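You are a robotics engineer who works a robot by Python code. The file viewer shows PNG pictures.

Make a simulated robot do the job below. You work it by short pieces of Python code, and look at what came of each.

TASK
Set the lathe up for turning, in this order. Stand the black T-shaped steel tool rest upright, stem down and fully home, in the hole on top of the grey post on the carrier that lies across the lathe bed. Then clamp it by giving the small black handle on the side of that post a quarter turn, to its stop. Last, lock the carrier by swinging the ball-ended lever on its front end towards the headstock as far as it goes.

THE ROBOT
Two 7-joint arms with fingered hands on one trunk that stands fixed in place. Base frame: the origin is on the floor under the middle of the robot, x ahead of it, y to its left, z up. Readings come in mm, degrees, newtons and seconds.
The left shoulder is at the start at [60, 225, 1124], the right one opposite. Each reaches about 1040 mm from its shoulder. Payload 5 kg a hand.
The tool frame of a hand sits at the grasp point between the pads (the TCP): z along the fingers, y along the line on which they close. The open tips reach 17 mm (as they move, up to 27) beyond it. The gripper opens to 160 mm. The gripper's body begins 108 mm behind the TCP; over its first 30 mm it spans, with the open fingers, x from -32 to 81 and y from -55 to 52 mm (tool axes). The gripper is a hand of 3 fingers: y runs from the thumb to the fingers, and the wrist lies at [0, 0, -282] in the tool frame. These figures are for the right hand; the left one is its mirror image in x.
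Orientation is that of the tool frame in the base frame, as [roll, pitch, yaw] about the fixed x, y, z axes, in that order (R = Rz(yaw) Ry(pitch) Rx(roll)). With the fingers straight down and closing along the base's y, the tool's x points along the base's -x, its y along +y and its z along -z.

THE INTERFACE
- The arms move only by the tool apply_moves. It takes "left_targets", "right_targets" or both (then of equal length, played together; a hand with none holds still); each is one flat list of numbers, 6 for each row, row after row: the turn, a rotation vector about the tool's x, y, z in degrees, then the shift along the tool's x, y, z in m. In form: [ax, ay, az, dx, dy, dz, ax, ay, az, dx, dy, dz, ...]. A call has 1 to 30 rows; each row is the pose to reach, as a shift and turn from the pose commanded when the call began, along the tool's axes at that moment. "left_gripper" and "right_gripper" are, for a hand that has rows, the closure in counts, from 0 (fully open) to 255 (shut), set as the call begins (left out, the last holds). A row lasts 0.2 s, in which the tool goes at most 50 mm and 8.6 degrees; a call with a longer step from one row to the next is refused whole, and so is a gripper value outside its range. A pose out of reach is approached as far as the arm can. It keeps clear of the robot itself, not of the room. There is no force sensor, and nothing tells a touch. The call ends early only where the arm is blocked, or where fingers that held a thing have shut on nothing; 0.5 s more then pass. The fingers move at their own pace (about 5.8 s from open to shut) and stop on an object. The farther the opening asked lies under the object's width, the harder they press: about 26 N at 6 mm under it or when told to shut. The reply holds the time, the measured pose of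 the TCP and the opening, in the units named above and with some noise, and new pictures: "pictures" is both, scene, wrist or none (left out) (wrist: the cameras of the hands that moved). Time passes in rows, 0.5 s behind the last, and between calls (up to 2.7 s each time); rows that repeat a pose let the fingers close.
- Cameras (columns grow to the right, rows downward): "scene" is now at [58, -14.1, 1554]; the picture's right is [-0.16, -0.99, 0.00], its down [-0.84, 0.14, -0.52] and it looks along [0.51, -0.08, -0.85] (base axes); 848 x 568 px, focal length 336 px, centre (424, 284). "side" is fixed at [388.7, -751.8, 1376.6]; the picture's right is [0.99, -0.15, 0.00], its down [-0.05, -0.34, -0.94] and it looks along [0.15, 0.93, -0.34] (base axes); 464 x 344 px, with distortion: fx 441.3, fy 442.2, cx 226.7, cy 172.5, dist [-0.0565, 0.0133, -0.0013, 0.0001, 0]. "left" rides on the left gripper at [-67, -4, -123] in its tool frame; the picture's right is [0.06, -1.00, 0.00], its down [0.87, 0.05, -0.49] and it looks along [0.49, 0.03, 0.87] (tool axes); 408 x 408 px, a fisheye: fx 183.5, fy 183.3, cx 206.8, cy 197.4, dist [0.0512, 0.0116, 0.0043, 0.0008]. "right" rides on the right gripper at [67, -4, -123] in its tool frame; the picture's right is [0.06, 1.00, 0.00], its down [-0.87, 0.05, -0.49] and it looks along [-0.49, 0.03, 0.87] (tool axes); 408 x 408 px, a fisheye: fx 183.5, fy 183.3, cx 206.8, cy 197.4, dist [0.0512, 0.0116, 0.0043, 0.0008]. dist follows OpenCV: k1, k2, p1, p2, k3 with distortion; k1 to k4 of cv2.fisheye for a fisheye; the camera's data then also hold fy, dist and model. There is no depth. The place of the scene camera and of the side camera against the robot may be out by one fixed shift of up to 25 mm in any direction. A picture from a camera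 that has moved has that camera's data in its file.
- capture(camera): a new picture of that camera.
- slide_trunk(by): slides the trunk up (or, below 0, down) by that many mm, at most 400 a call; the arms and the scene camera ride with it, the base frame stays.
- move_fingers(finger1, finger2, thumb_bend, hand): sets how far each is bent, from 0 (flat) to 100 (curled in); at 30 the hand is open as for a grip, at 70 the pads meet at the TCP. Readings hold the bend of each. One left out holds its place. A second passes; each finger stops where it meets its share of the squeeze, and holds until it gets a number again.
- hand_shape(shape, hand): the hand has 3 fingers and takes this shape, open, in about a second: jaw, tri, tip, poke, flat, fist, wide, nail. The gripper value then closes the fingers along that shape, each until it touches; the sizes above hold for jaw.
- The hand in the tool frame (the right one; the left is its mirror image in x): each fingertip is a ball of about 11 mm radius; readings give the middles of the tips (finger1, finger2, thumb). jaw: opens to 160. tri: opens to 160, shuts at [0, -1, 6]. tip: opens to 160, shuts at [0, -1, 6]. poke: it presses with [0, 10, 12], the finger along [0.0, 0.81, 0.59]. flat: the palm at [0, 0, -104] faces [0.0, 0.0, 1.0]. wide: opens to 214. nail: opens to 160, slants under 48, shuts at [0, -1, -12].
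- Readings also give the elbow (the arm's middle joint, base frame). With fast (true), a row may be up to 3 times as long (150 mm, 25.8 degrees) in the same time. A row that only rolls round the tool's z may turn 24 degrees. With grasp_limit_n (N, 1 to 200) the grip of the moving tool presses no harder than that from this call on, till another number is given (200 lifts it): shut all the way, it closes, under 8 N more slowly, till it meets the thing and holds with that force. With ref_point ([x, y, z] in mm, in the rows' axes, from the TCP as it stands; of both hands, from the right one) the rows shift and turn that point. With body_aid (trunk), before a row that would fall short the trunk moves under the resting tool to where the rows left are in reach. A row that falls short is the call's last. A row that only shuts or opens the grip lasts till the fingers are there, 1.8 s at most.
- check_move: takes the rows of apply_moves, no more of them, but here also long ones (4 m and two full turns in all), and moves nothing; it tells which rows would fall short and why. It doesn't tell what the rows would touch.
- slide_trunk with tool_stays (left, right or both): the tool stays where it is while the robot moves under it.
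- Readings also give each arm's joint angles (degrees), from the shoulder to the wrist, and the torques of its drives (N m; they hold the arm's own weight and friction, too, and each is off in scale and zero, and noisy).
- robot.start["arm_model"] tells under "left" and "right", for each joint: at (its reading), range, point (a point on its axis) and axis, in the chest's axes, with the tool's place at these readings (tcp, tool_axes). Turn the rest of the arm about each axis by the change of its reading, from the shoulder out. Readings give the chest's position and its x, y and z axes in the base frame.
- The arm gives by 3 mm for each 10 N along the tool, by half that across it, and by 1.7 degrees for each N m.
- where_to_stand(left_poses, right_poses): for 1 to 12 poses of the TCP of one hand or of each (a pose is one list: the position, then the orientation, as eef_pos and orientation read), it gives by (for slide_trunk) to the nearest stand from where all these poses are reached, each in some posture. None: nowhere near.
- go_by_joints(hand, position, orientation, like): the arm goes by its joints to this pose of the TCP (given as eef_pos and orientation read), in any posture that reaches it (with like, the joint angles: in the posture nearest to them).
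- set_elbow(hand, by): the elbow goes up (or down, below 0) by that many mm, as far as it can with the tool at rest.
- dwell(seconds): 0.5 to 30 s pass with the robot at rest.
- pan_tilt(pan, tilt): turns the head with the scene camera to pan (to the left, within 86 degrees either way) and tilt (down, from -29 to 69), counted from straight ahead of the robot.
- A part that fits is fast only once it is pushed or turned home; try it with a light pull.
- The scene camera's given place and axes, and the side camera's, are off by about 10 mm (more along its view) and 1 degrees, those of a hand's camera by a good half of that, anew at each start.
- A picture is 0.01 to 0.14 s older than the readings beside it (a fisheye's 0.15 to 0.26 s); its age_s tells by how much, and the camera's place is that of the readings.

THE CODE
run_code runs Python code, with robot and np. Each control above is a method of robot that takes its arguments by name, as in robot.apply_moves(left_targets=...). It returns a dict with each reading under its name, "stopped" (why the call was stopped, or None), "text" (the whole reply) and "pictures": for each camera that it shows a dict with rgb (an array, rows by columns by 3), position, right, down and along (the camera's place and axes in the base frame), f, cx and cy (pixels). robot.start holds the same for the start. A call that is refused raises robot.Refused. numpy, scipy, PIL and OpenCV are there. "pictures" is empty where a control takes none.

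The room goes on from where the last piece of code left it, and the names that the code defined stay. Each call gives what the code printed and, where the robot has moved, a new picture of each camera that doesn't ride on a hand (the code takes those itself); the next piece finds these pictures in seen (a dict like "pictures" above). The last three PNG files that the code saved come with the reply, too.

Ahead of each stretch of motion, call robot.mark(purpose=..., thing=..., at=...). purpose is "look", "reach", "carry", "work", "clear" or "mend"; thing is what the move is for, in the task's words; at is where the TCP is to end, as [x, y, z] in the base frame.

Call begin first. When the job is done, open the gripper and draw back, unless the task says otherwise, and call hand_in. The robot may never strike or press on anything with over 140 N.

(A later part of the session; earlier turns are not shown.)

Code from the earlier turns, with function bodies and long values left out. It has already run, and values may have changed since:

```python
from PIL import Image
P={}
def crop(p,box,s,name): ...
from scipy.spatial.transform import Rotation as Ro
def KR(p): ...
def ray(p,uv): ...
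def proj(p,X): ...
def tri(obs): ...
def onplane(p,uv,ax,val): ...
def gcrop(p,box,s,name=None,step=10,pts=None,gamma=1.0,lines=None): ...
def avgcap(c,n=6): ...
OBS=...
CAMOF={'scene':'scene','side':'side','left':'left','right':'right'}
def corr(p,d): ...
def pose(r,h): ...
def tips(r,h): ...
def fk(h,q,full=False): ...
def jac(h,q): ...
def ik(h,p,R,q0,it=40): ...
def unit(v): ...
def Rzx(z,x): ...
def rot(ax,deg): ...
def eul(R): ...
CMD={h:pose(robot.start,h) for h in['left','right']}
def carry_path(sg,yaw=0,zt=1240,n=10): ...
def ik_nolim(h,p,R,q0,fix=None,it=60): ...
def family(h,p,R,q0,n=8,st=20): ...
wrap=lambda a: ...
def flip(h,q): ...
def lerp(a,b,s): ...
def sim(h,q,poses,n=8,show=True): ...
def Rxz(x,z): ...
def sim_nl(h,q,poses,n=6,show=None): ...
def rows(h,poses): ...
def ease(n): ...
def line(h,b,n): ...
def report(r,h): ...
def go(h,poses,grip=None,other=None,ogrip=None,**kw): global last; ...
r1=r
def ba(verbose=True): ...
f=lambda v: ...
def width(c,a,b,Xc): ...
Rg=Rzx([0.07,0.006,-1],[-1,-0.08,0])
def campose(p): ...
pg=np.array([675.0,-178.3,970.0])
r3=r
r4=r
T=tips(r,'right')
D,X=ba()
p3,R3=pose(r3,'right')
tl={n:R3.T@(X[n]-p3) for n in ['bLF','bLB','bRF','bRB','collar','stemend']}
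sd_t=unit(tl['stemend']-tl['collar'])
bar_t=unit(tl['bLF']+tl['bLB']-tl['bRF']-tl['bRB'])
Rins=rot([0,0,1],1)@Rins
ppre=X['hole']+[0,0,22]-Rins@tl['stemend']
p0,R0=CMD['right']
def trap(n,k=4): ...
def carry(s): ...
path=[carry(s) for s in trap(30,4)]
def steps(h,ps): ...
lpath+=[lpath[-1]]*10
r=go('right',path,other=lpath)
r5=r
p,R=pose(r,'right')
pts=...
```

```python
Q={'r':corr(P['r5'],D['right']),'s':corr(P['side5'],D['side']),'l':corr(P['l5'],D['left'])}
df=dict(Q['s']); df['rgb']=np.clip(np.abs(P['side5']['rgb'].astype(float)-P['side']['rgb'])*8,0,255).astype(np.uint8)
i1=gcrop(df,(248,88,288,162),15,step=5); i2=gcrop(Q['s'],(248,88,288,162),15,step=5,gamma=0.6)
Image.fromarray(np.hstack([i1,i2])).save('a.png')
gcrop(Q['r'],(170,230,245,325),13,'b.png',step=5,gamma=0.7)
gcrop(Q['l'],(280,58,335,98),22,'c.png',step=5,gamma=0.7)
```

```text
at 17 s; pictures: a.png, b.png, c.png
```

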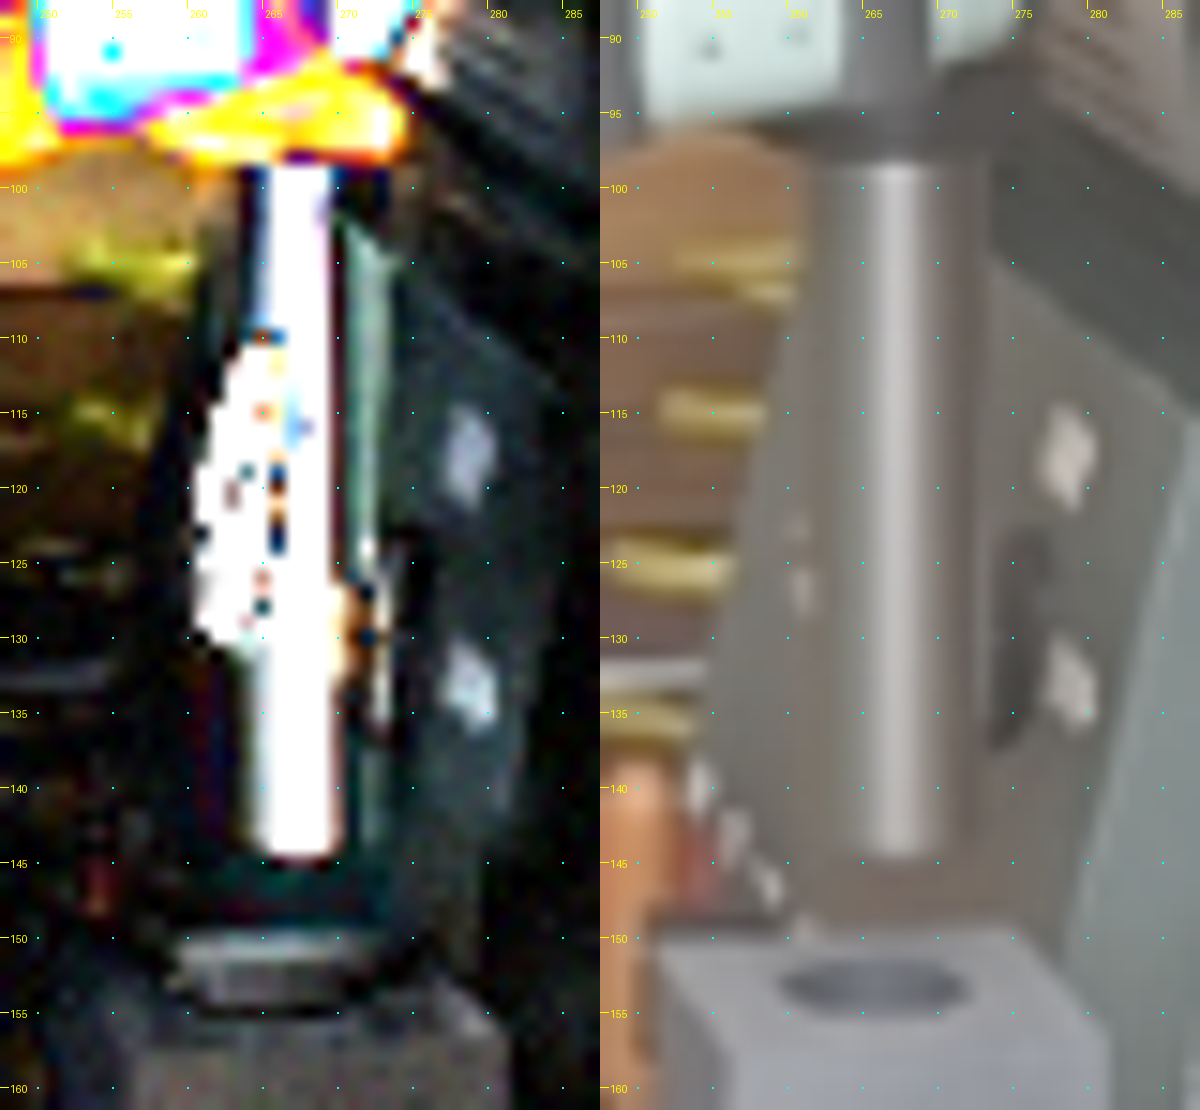

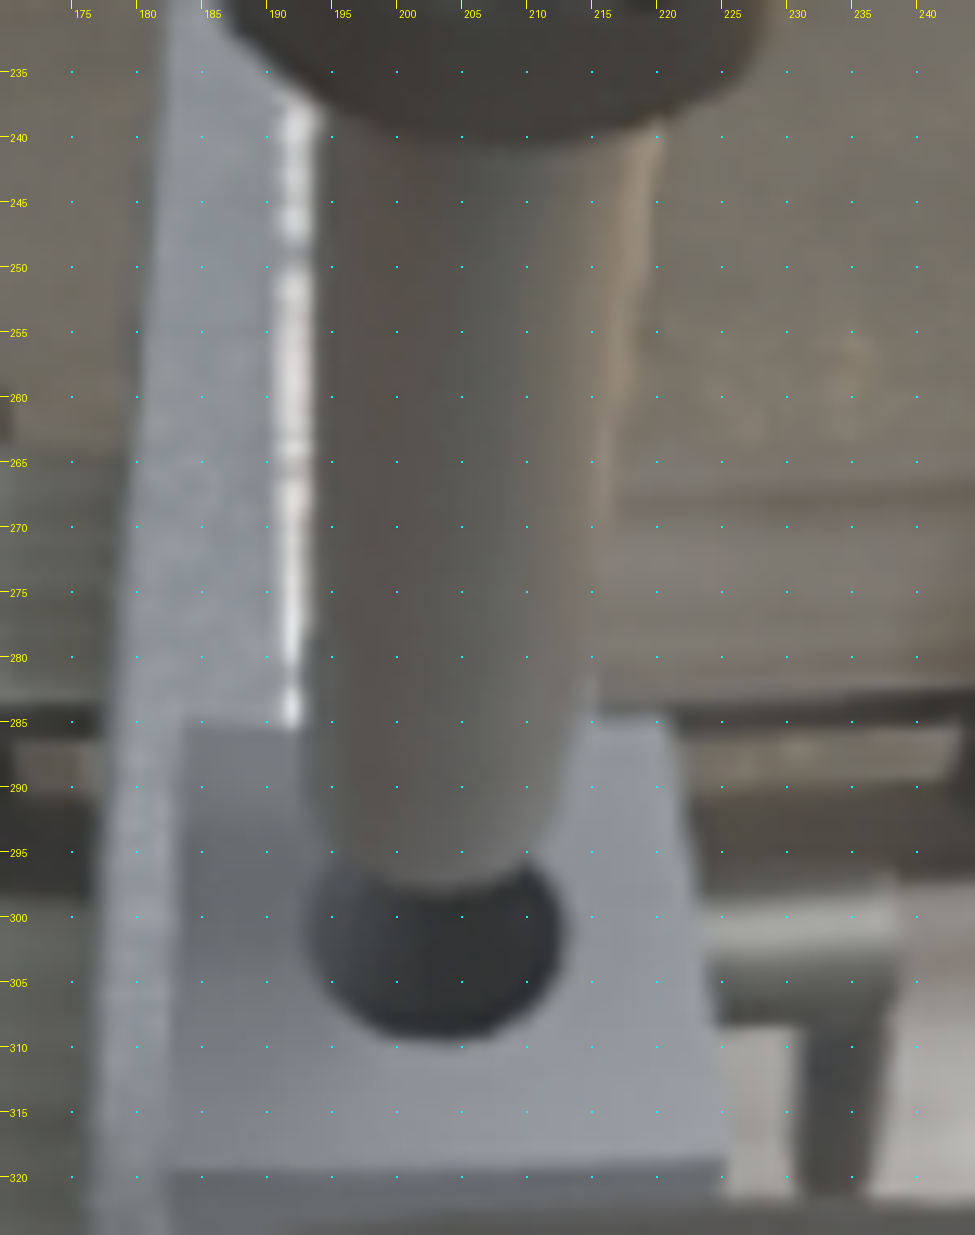

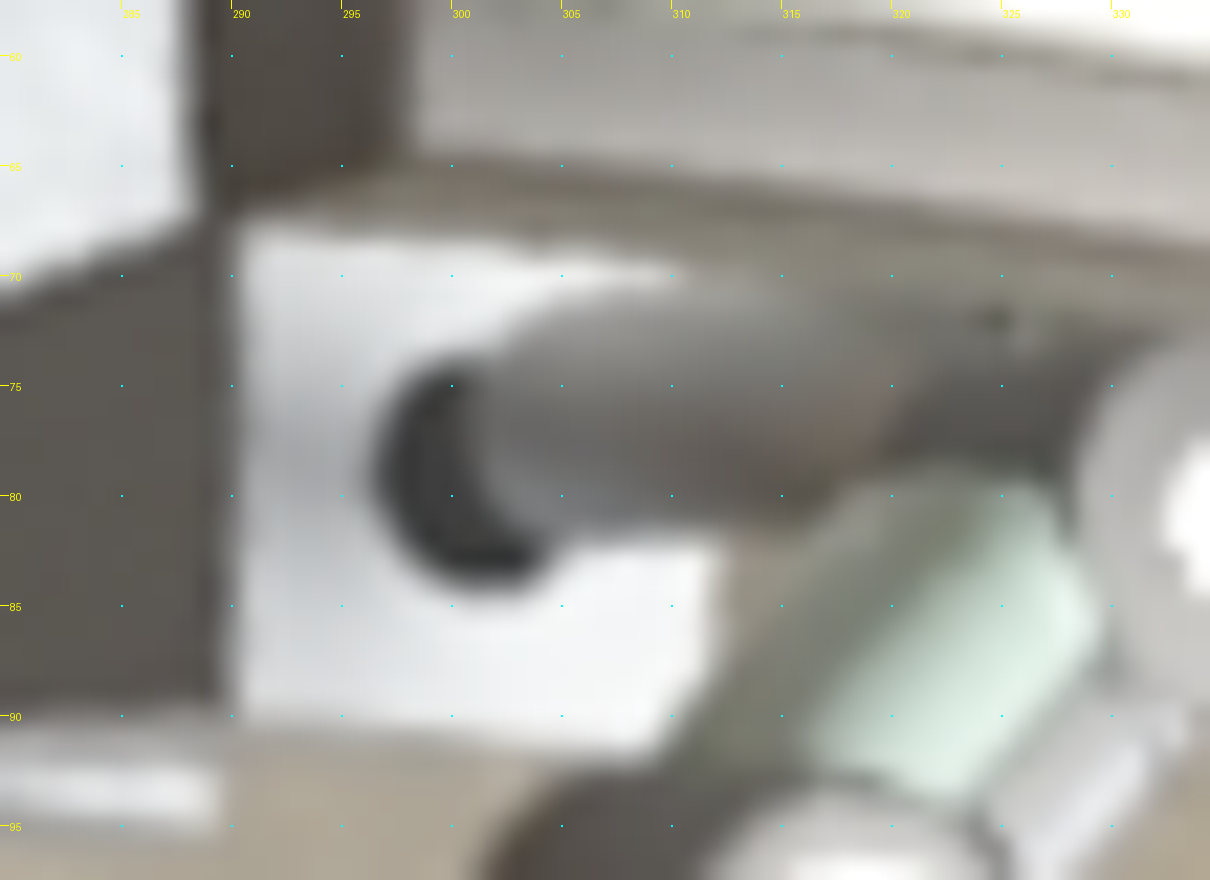

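```python
H,e1=tri([(Q['s'],(265.7,153.3)),(Q['r'],(203.0,301.2)),(Q['l'],(301.3,79.1))])
Tp,e2=tri([(Q['s'],(267.1,142.4)),(Q['r'],(202.9,289.7)),(Q['l'],(305.7,76.9))])
print(H,e1,Tp,e2,Tp-H)
n1=np.cross(ray(Q['s'],(267.4,100))[1],ray(Q['s'],(267.1,142.4))[1]); n2=np.cross(ray(Q['r'],(212.5,155))[1],ray(Q['r'],(202.9,289.7))[1]); n3=np.cross(ray(Q['r'],(207,243))[1],ray(Q['r'],(202.9,289.7))[1])
print(np.degrees(unit(np.cross(n1,n2))),np.degrees(unit(np.cross(n1,n3))))
print('hole dia',width('r',(192.8,301.2),(213.2,301.2),H),width('s',(259.3,153.3),(272.2,153.3),H),'stem',width('r',(192.7,286),(213.9,286),Tp+[0,0,6]))
# post edges as a vertical reference
print(proj(Q['s'],[X['pFR'],X['pFR']-[0,0,155],X['pBR'],X['pBR']-[0,0,155],H,H+[0,0,120]]))
c,Rc=campose(P['r5']); p,R=pose(r5,'right'); print(R.T@(c-p),eul(R.T@Rc))
```

```text
[ 597.47  112.7  1086.41] [0.8, 0.1, 0.8] [ 600.17  113.9  1109.3 ] [1.0, 0.3, 0.8] [ 2.7   1.2  22.89]
[  0.72  -0.01 -57.29] [  0.83   0.45 -57.29]
hole dia 25.989163156747487 26.892905994039705 stem 25.022335738696942
[[256.33 157.95]
 [255.46 226.49]
 [280.36 156.31]
 [278.13 224.32]
 [265.3  153.36]
 [266.37  96.06]]
[  65.57   -3.22 -122.86] [np.float64(-29.510019285270065), np.float64(0.12380923922976159), np.float64(86.51725658887126)]
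at 17 s; pictures: none, as the robot has not moved
```

```python
pc,Rc=CMD['right']; dR=rot([0,1,0],0.45)
tipc=pc+Rc@tl['stemend']; Rn=dR@Rc
pn=tipc+np.array([-2.5,-1.2,-19.5])-Rn@tl['stemend']
r=go('right',line('right',(pn,Rn),5))
def look3(k):
    global Q
    P['r'+k]=avgcap('right'); P['side'+k]=avgcap('side'); P['l'+k]=avgcap('left')
    Q={'r':corr(P['r'+k],D['right']),'s':corr(P['side'+k],D['side']),'l':corr(P['l'+k],D['left'])}
look3('6'); r6=r
gcrop(Q['s'],(245,125,290,165),24,'a.png',step=5,gamma=0.7)
gcrop(Q['r'],(170,255,245,320),15,'b.png',step=5,gamma=0.7)
gcrop(Q['l'],(280,58,335,98),22,'c.png',step=5,gamma=0.7)
print(P['r6']['position']-P['r5']['position'])
```

```text
right t 18.0 stopped None pos [ 593.5  112.6 1224.5] err [-0.47  0.68 -1.6 ] rot err [-0.01 -0.09  0.09] open 18.4 bend [65.0, 65.0, 66.0]
   tips [[14.5, 20.4, 6.0], [-14.6, 20.4, 6.9], [0.3, -20.2, 5.0]] q [-66.6, 40.6, -14.1, 121.0, -146.0, 89.9, -148.3] tau [-8.94, -23.9, -2.25, -7.61, -3.92, 1.84, -0.02] elbow [184.7, -74.8, 1477.1] chest [0.5, 0.7, 1125.2]
[ -0.4  -2.1 -18.9]
at 18 s; pictures: scene, side, a.png, b.png, c.png
```

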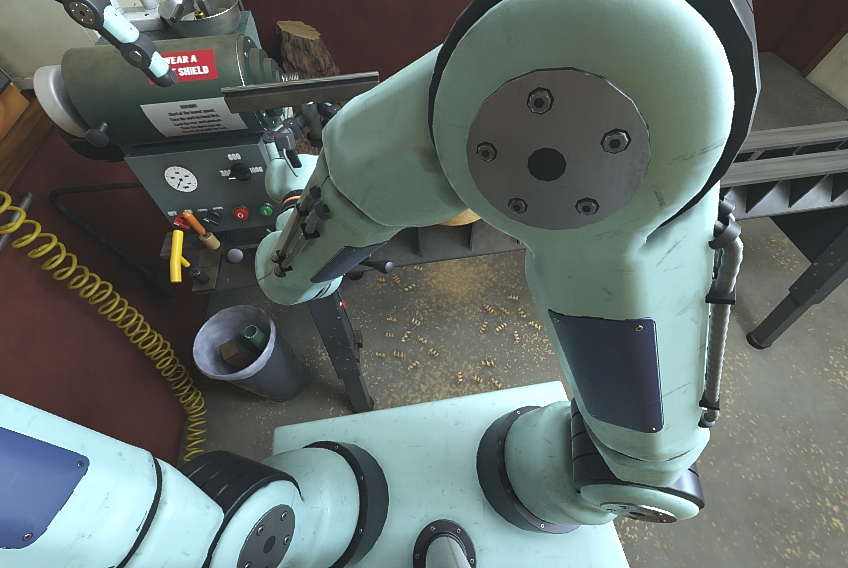

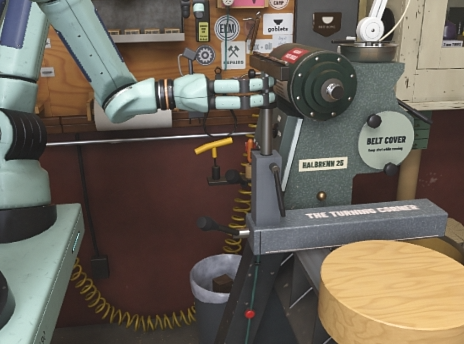

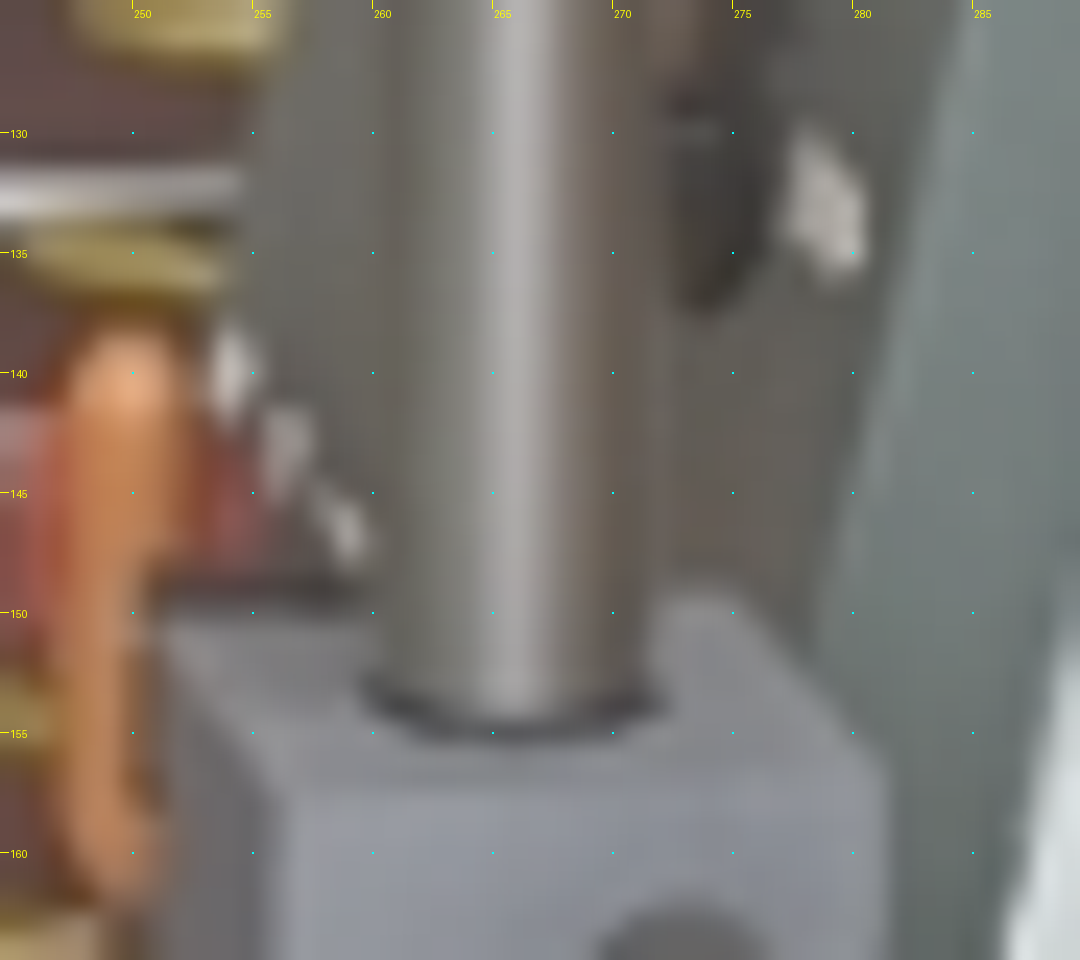

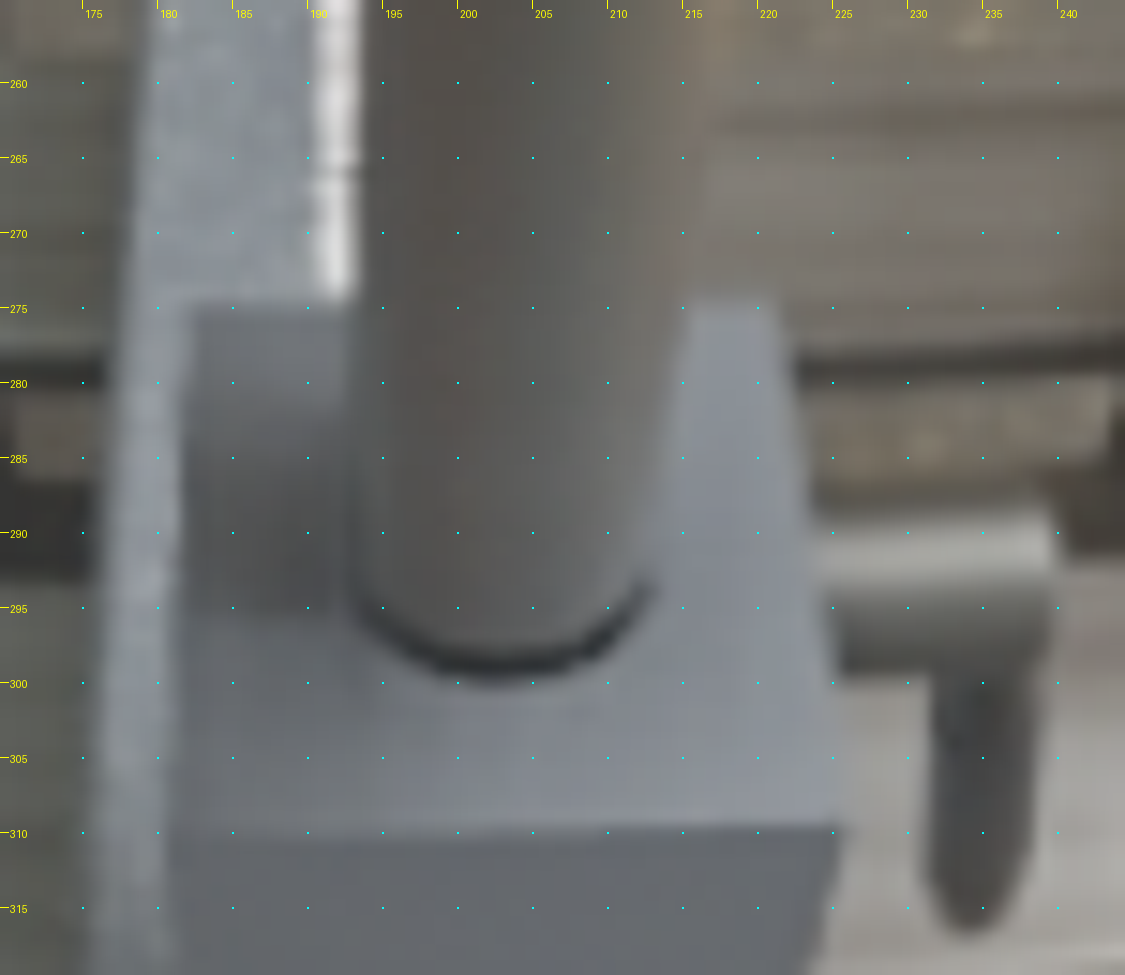

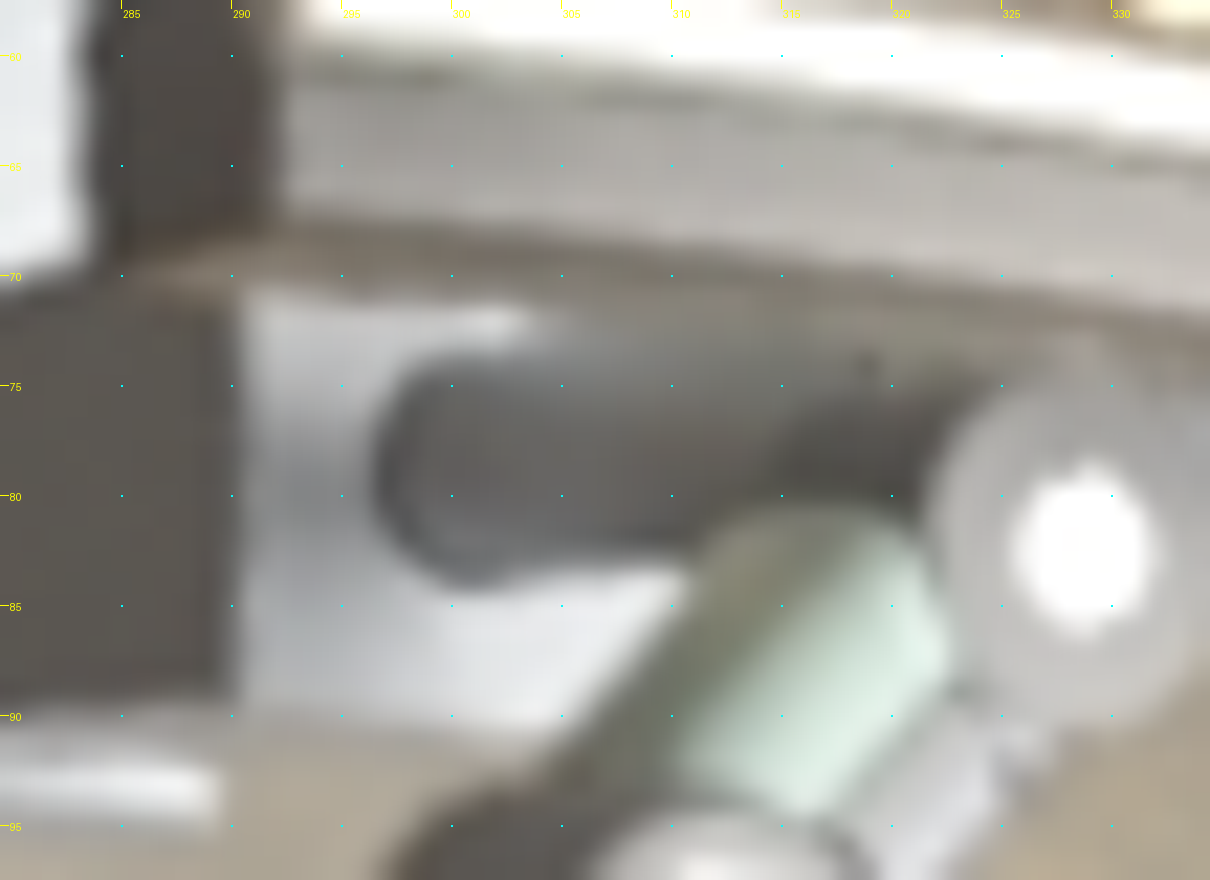

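```python
pc,Rc=CMD['right']; z_rim=pc[2]-2.5
r=go('right',line('right',(pc+[0,0,-14],Rc),6))
look3('7'); r7=r
i1=gcrop(Q['s'],(235,60,300,170),9,step=10,gamma=0.7); i2=gcrop(Q['r'],(150,130,270,328),5,step=10,gamma=0.7)
Image.fromarray(np.hstack([i1,i2])).save('a.png')
print(P['r7']['position']-P['r6']['position'])
print(robot.check_move(right_targets=rows('right',line('right',(pc+[0,0,-104],Rc),12)))['text'])
```

```text
right t 19.4 stopped None pos [ 594.   114.2 1221.6] err [0.03 2.28 9.5 ] rot err [ 0.25 -0.68  0.1 ] open 18.2 bend [65.0, 65.0, 66.0]
   tips [[14.1, 19.8, 4.9], [-14.6, 20.4, 6.9], [0.3, -20.2, 5.0]] q [-69.4, 42.1, -17.9, 120.9, -145.2, 88.2, -145.2] tau [-1.54, -10.33, 0.12, -0.07, 2.24, -0.93, 0.2] elbow [176.8, -61.2, 1472.2] chest [-0.2, 0.3, 1123.6]
[-1.4  1.8 -5. ]
every row is in reach
right fingertips at the last pose, as now bent (base frame): [[597.0, 92.0, 1136.0], [600.0, 91.0, 1107.0], [600.0, 132.0, 1122.0]]
at 19 s; pictures: scene, side, a.png
```

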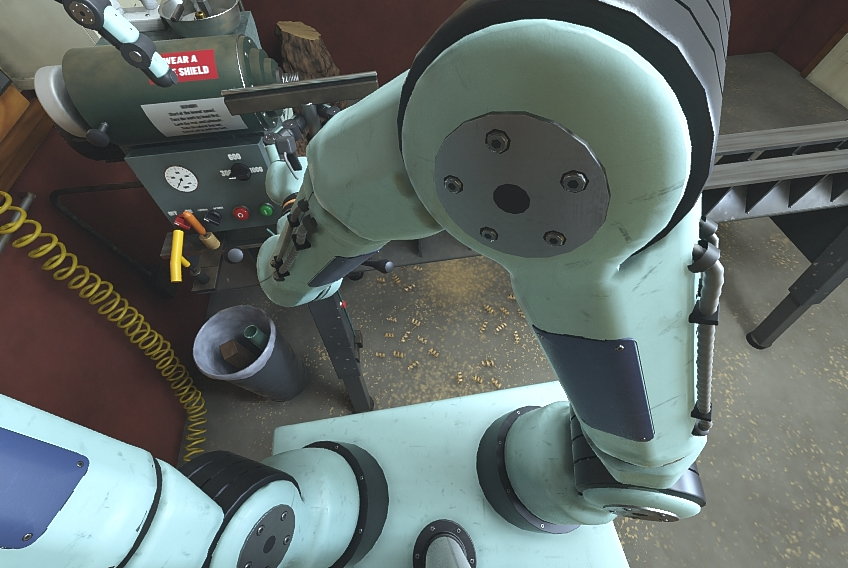

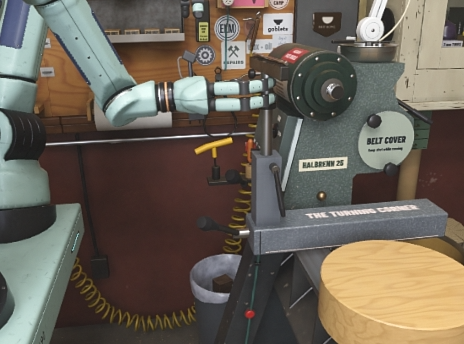

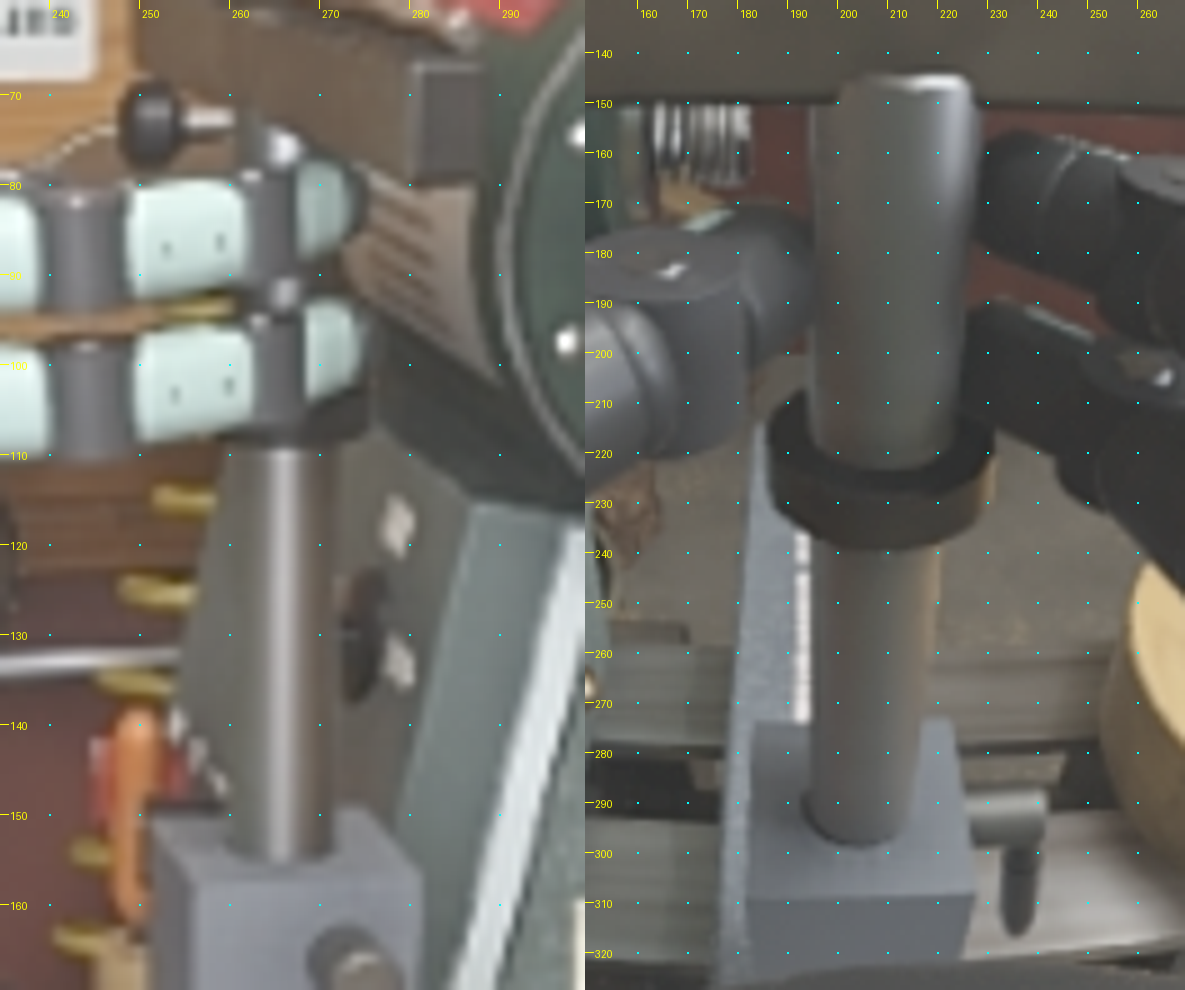

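```python
def pair(ks,box,s,name,gamma=0.7,step=5):
    Image.fromarray(np.hstack([gcrop(P[k],box,s,step=step,gamma=gamma) for k in ks])).save(name)
pair(['r6','r7'],(178,268,230,315),16,'a.png')
pair(['side6','side7'],(249,140,284,162),24,'b.png')
pair(['l6','l7'],(287,66,317,94),28,'c.png')
def force(ra,rb,h='right'):
    J=jac(h,rb[h+'_joint angles']); dt=np.array(rb[h+'_joint torques'])-ra[h+'_joint torques']
    return -np.linalg.lstsq(J[:3].T,dt,rcond=None)[0]
print(force(r6,r7),force(r1,r4))
```

```text
[-6.4  -0.3  26.56] [  0.38  -1.19 -12.08]
at 19 s; pictures: a.png, b.png, c.png
```

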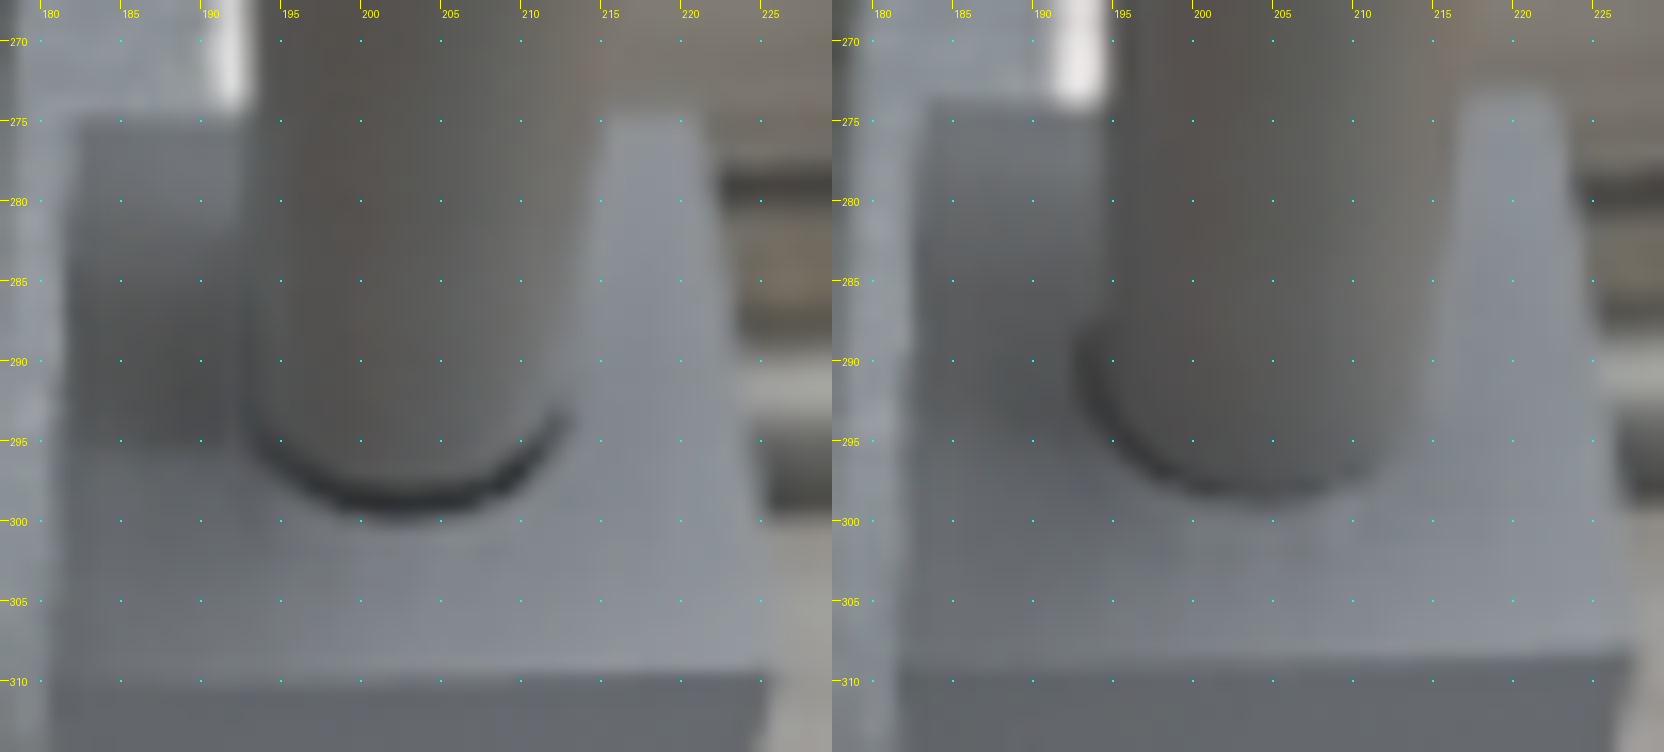

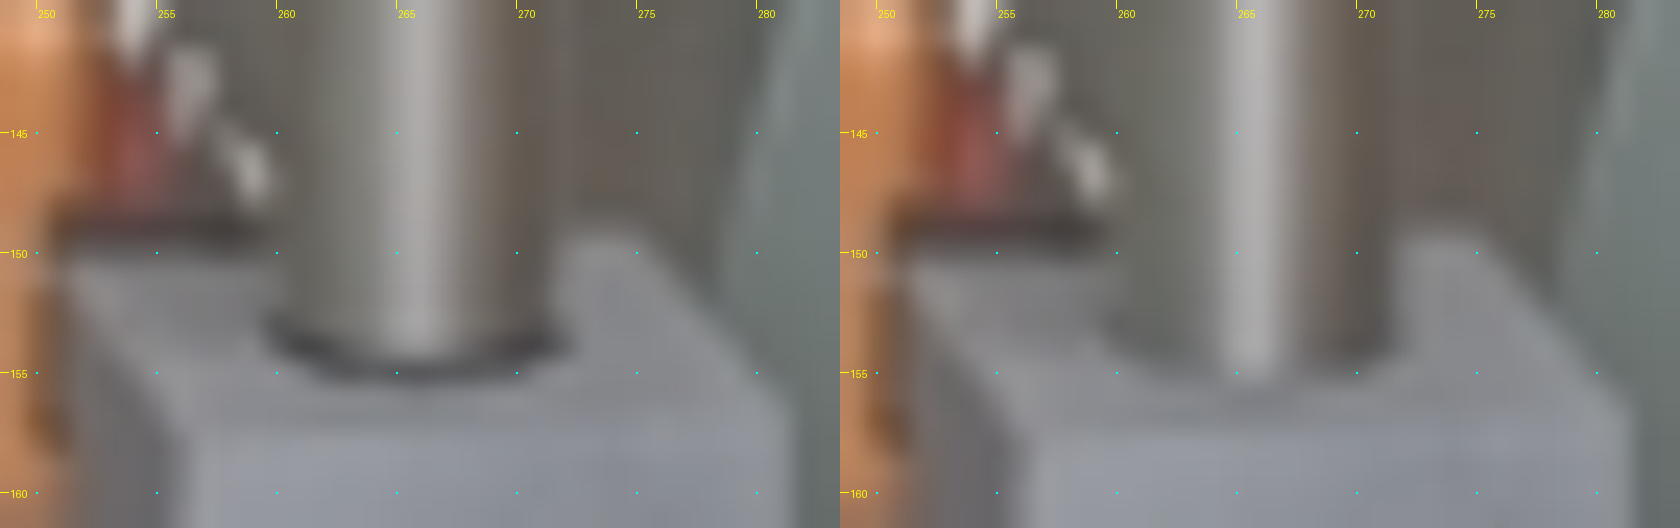

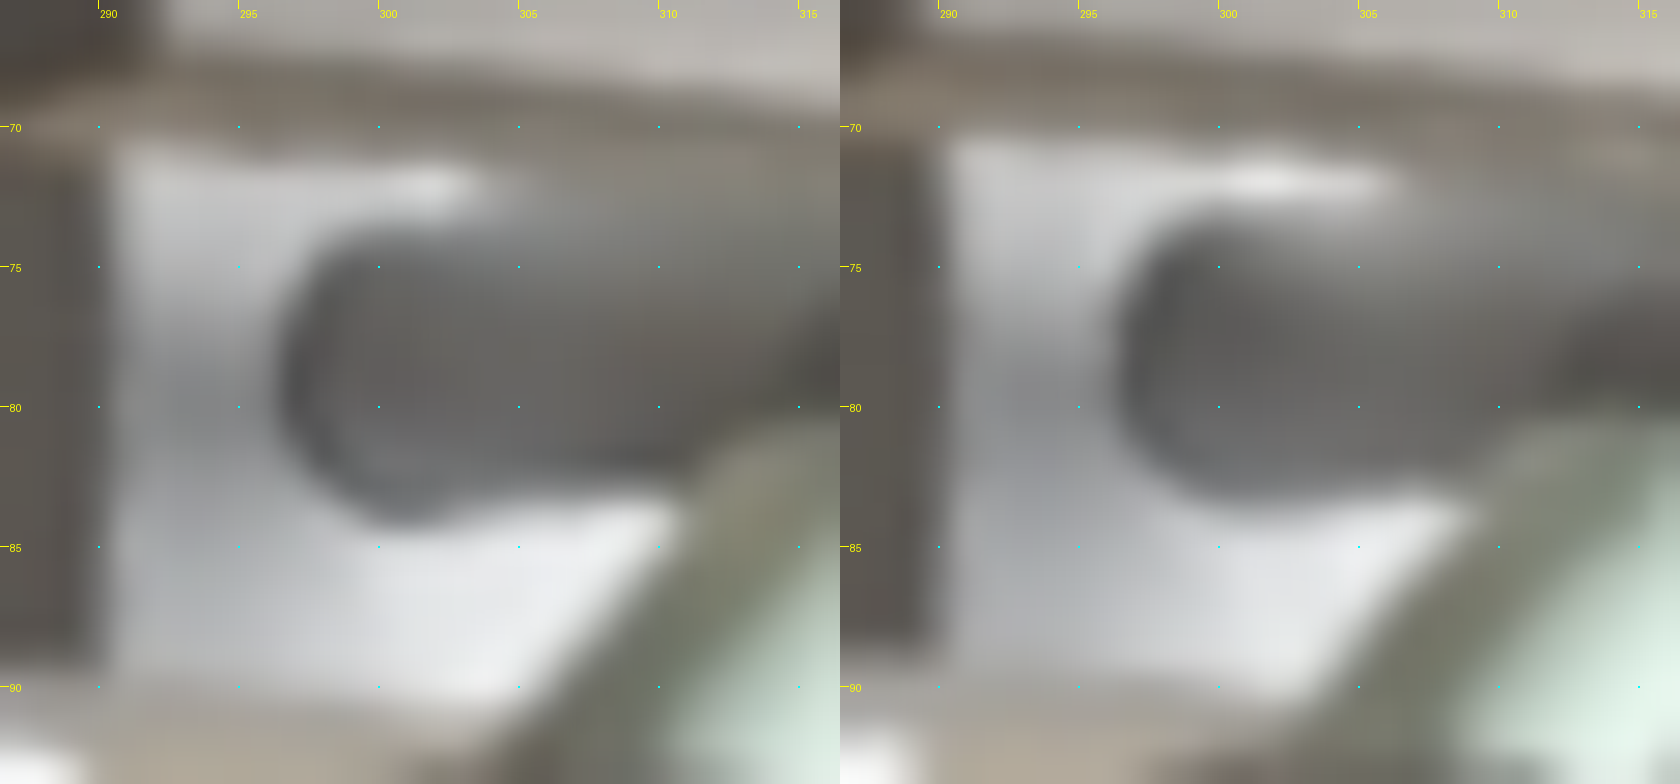

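```python
robot.mark(purpose='mend',thing='black T-shaped steel tool rest',at=[594,113,1225])
pn=pc+[0.2,1.0,-1.2]
r=go('right',line('right',(pn,Rc),5))
look3('8'); r8=r
pair(['r6','r8'],(178,268,230,315),16,'a.png')
pair(['side6','side8'],(249,140,284,162),24,'b.png')
print(force(r6,r8),P['r8']['position']-P['r6']['position'])
```

```text
right t 20.8 stopped None pos [ 593.4  113.  1223.6] err [-0.77  0.08 -1.3 ] rot err [-0.08  0.01  0.19] open 18.2 bend [65.0, 65.0, 66.0]
   tips [[14.6, 20.1, 5.1], [-14.6, 20.4, 6.9], [0.3, -20.2, 5.0]] q [-69.7, 41.3, -17.8, 120.9, -144.1, 87.3, -146.3] tau [-8.32, -23.08, -2.95, -8.81, -4.03, 2.02, -0.01] elbow [172.7, -66.3, 1476.3] chest [1.3, 0.2, 1124.0]
[-4.51 -1.54  0.27] [-1.5  1.4 -2.2]
at 21 s; pictures: scene, side, a.png, b.png
```

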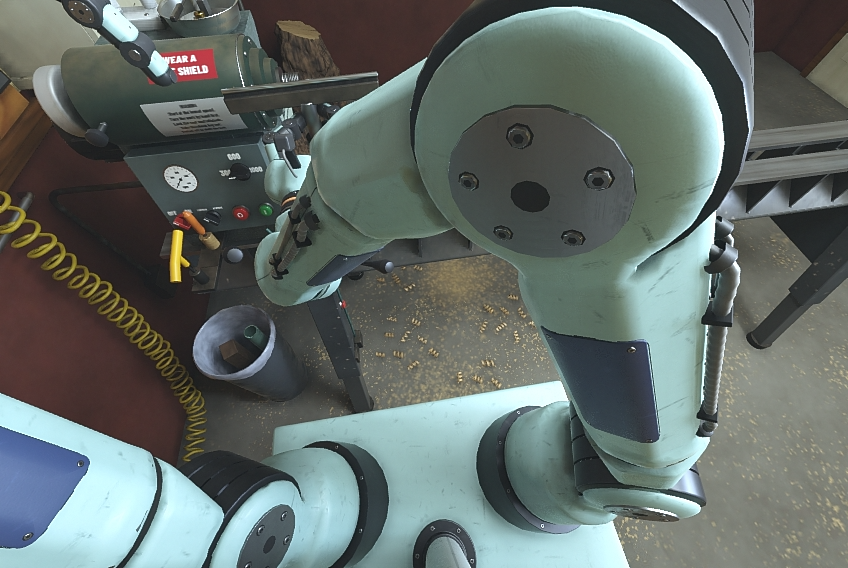

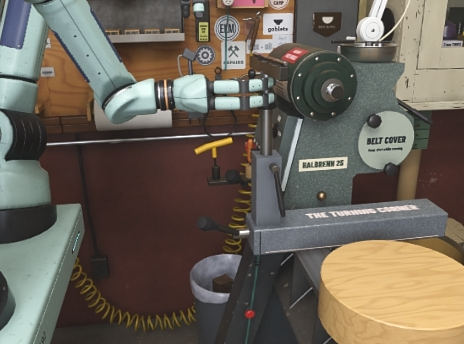

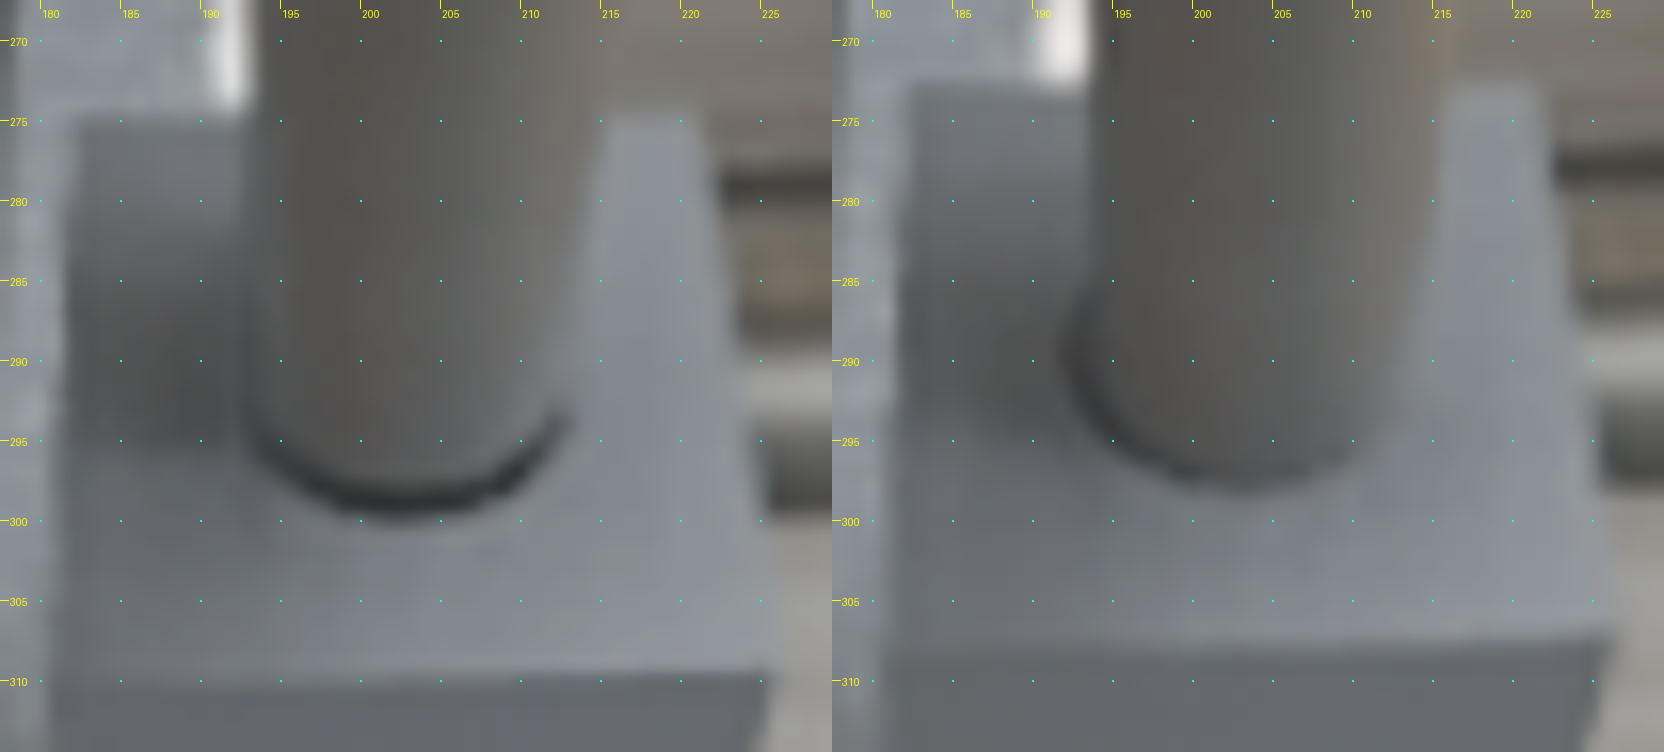

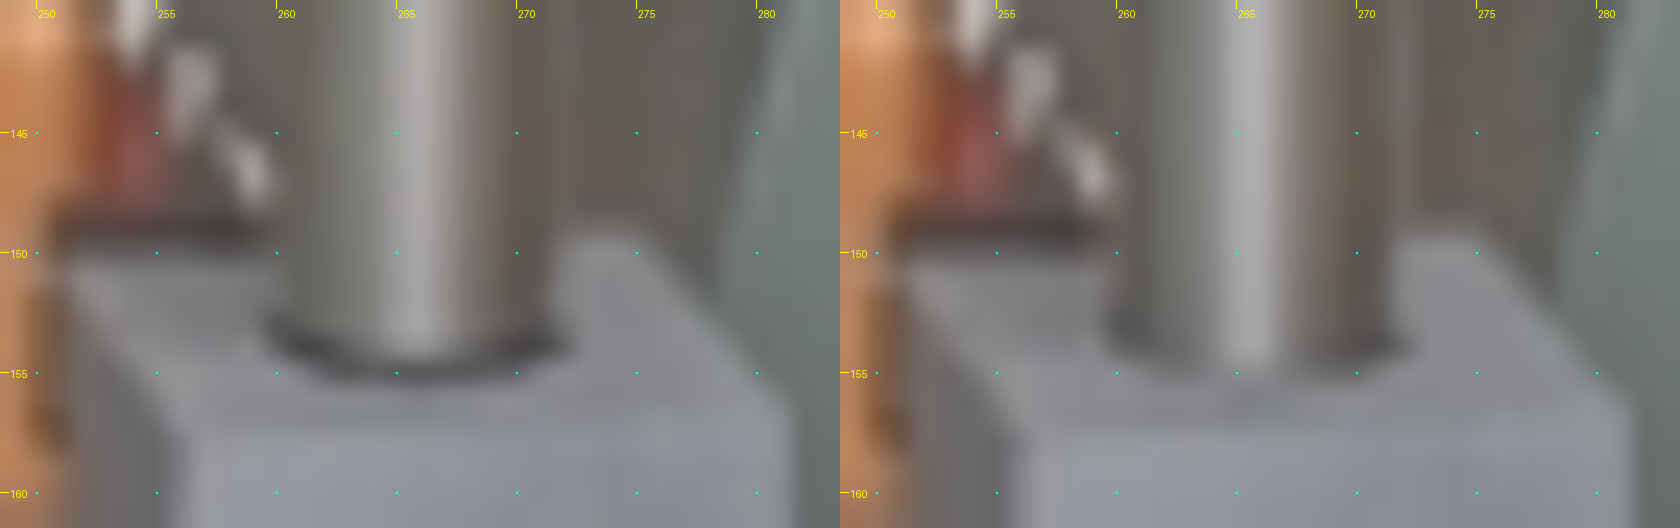

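```python
pn=CMD['right'][0]+[0.4,1.3,0.2]
r=go('right',line('right',(pn,Rc),2))
look3('9'); r9=r
pair(['r8','r9'],(178,268,230,315),16,'a.png')
pair(['side8','side9'],(249,140,284,162),24,'b.png')
print(force(r8,r9),P['r9']['position']-P['r8']['position'])
```

```text
right t 21.2 stopped None pos [ 594.   113.9 1225.9] err [-0.57 -0.32  0.8 ] rot err [0.03 0.01 0.09] open 18.2 bend [65.0, 65.0, 66.0]
   tips [[14.6, 20.1, 5.1], [-14.6, 20.4, 6.9], [0.3, -20.2, 5.0]] q [-69.7, 41.2, -17.8, 120.7, -144.0, 87.2, -146.4] tau [-7.89, -23.55, -3.01, -8.2, -3.89, 1.86, -0.04] elbow [173.4, -65.5, 1476.2] chest [1.3, 0.3, 1124.2]
[0.99 1.12 0.08] [ 1.2 -0.1  3.7]
at 21 s; pictures: scene, side, a.png, b.png
```

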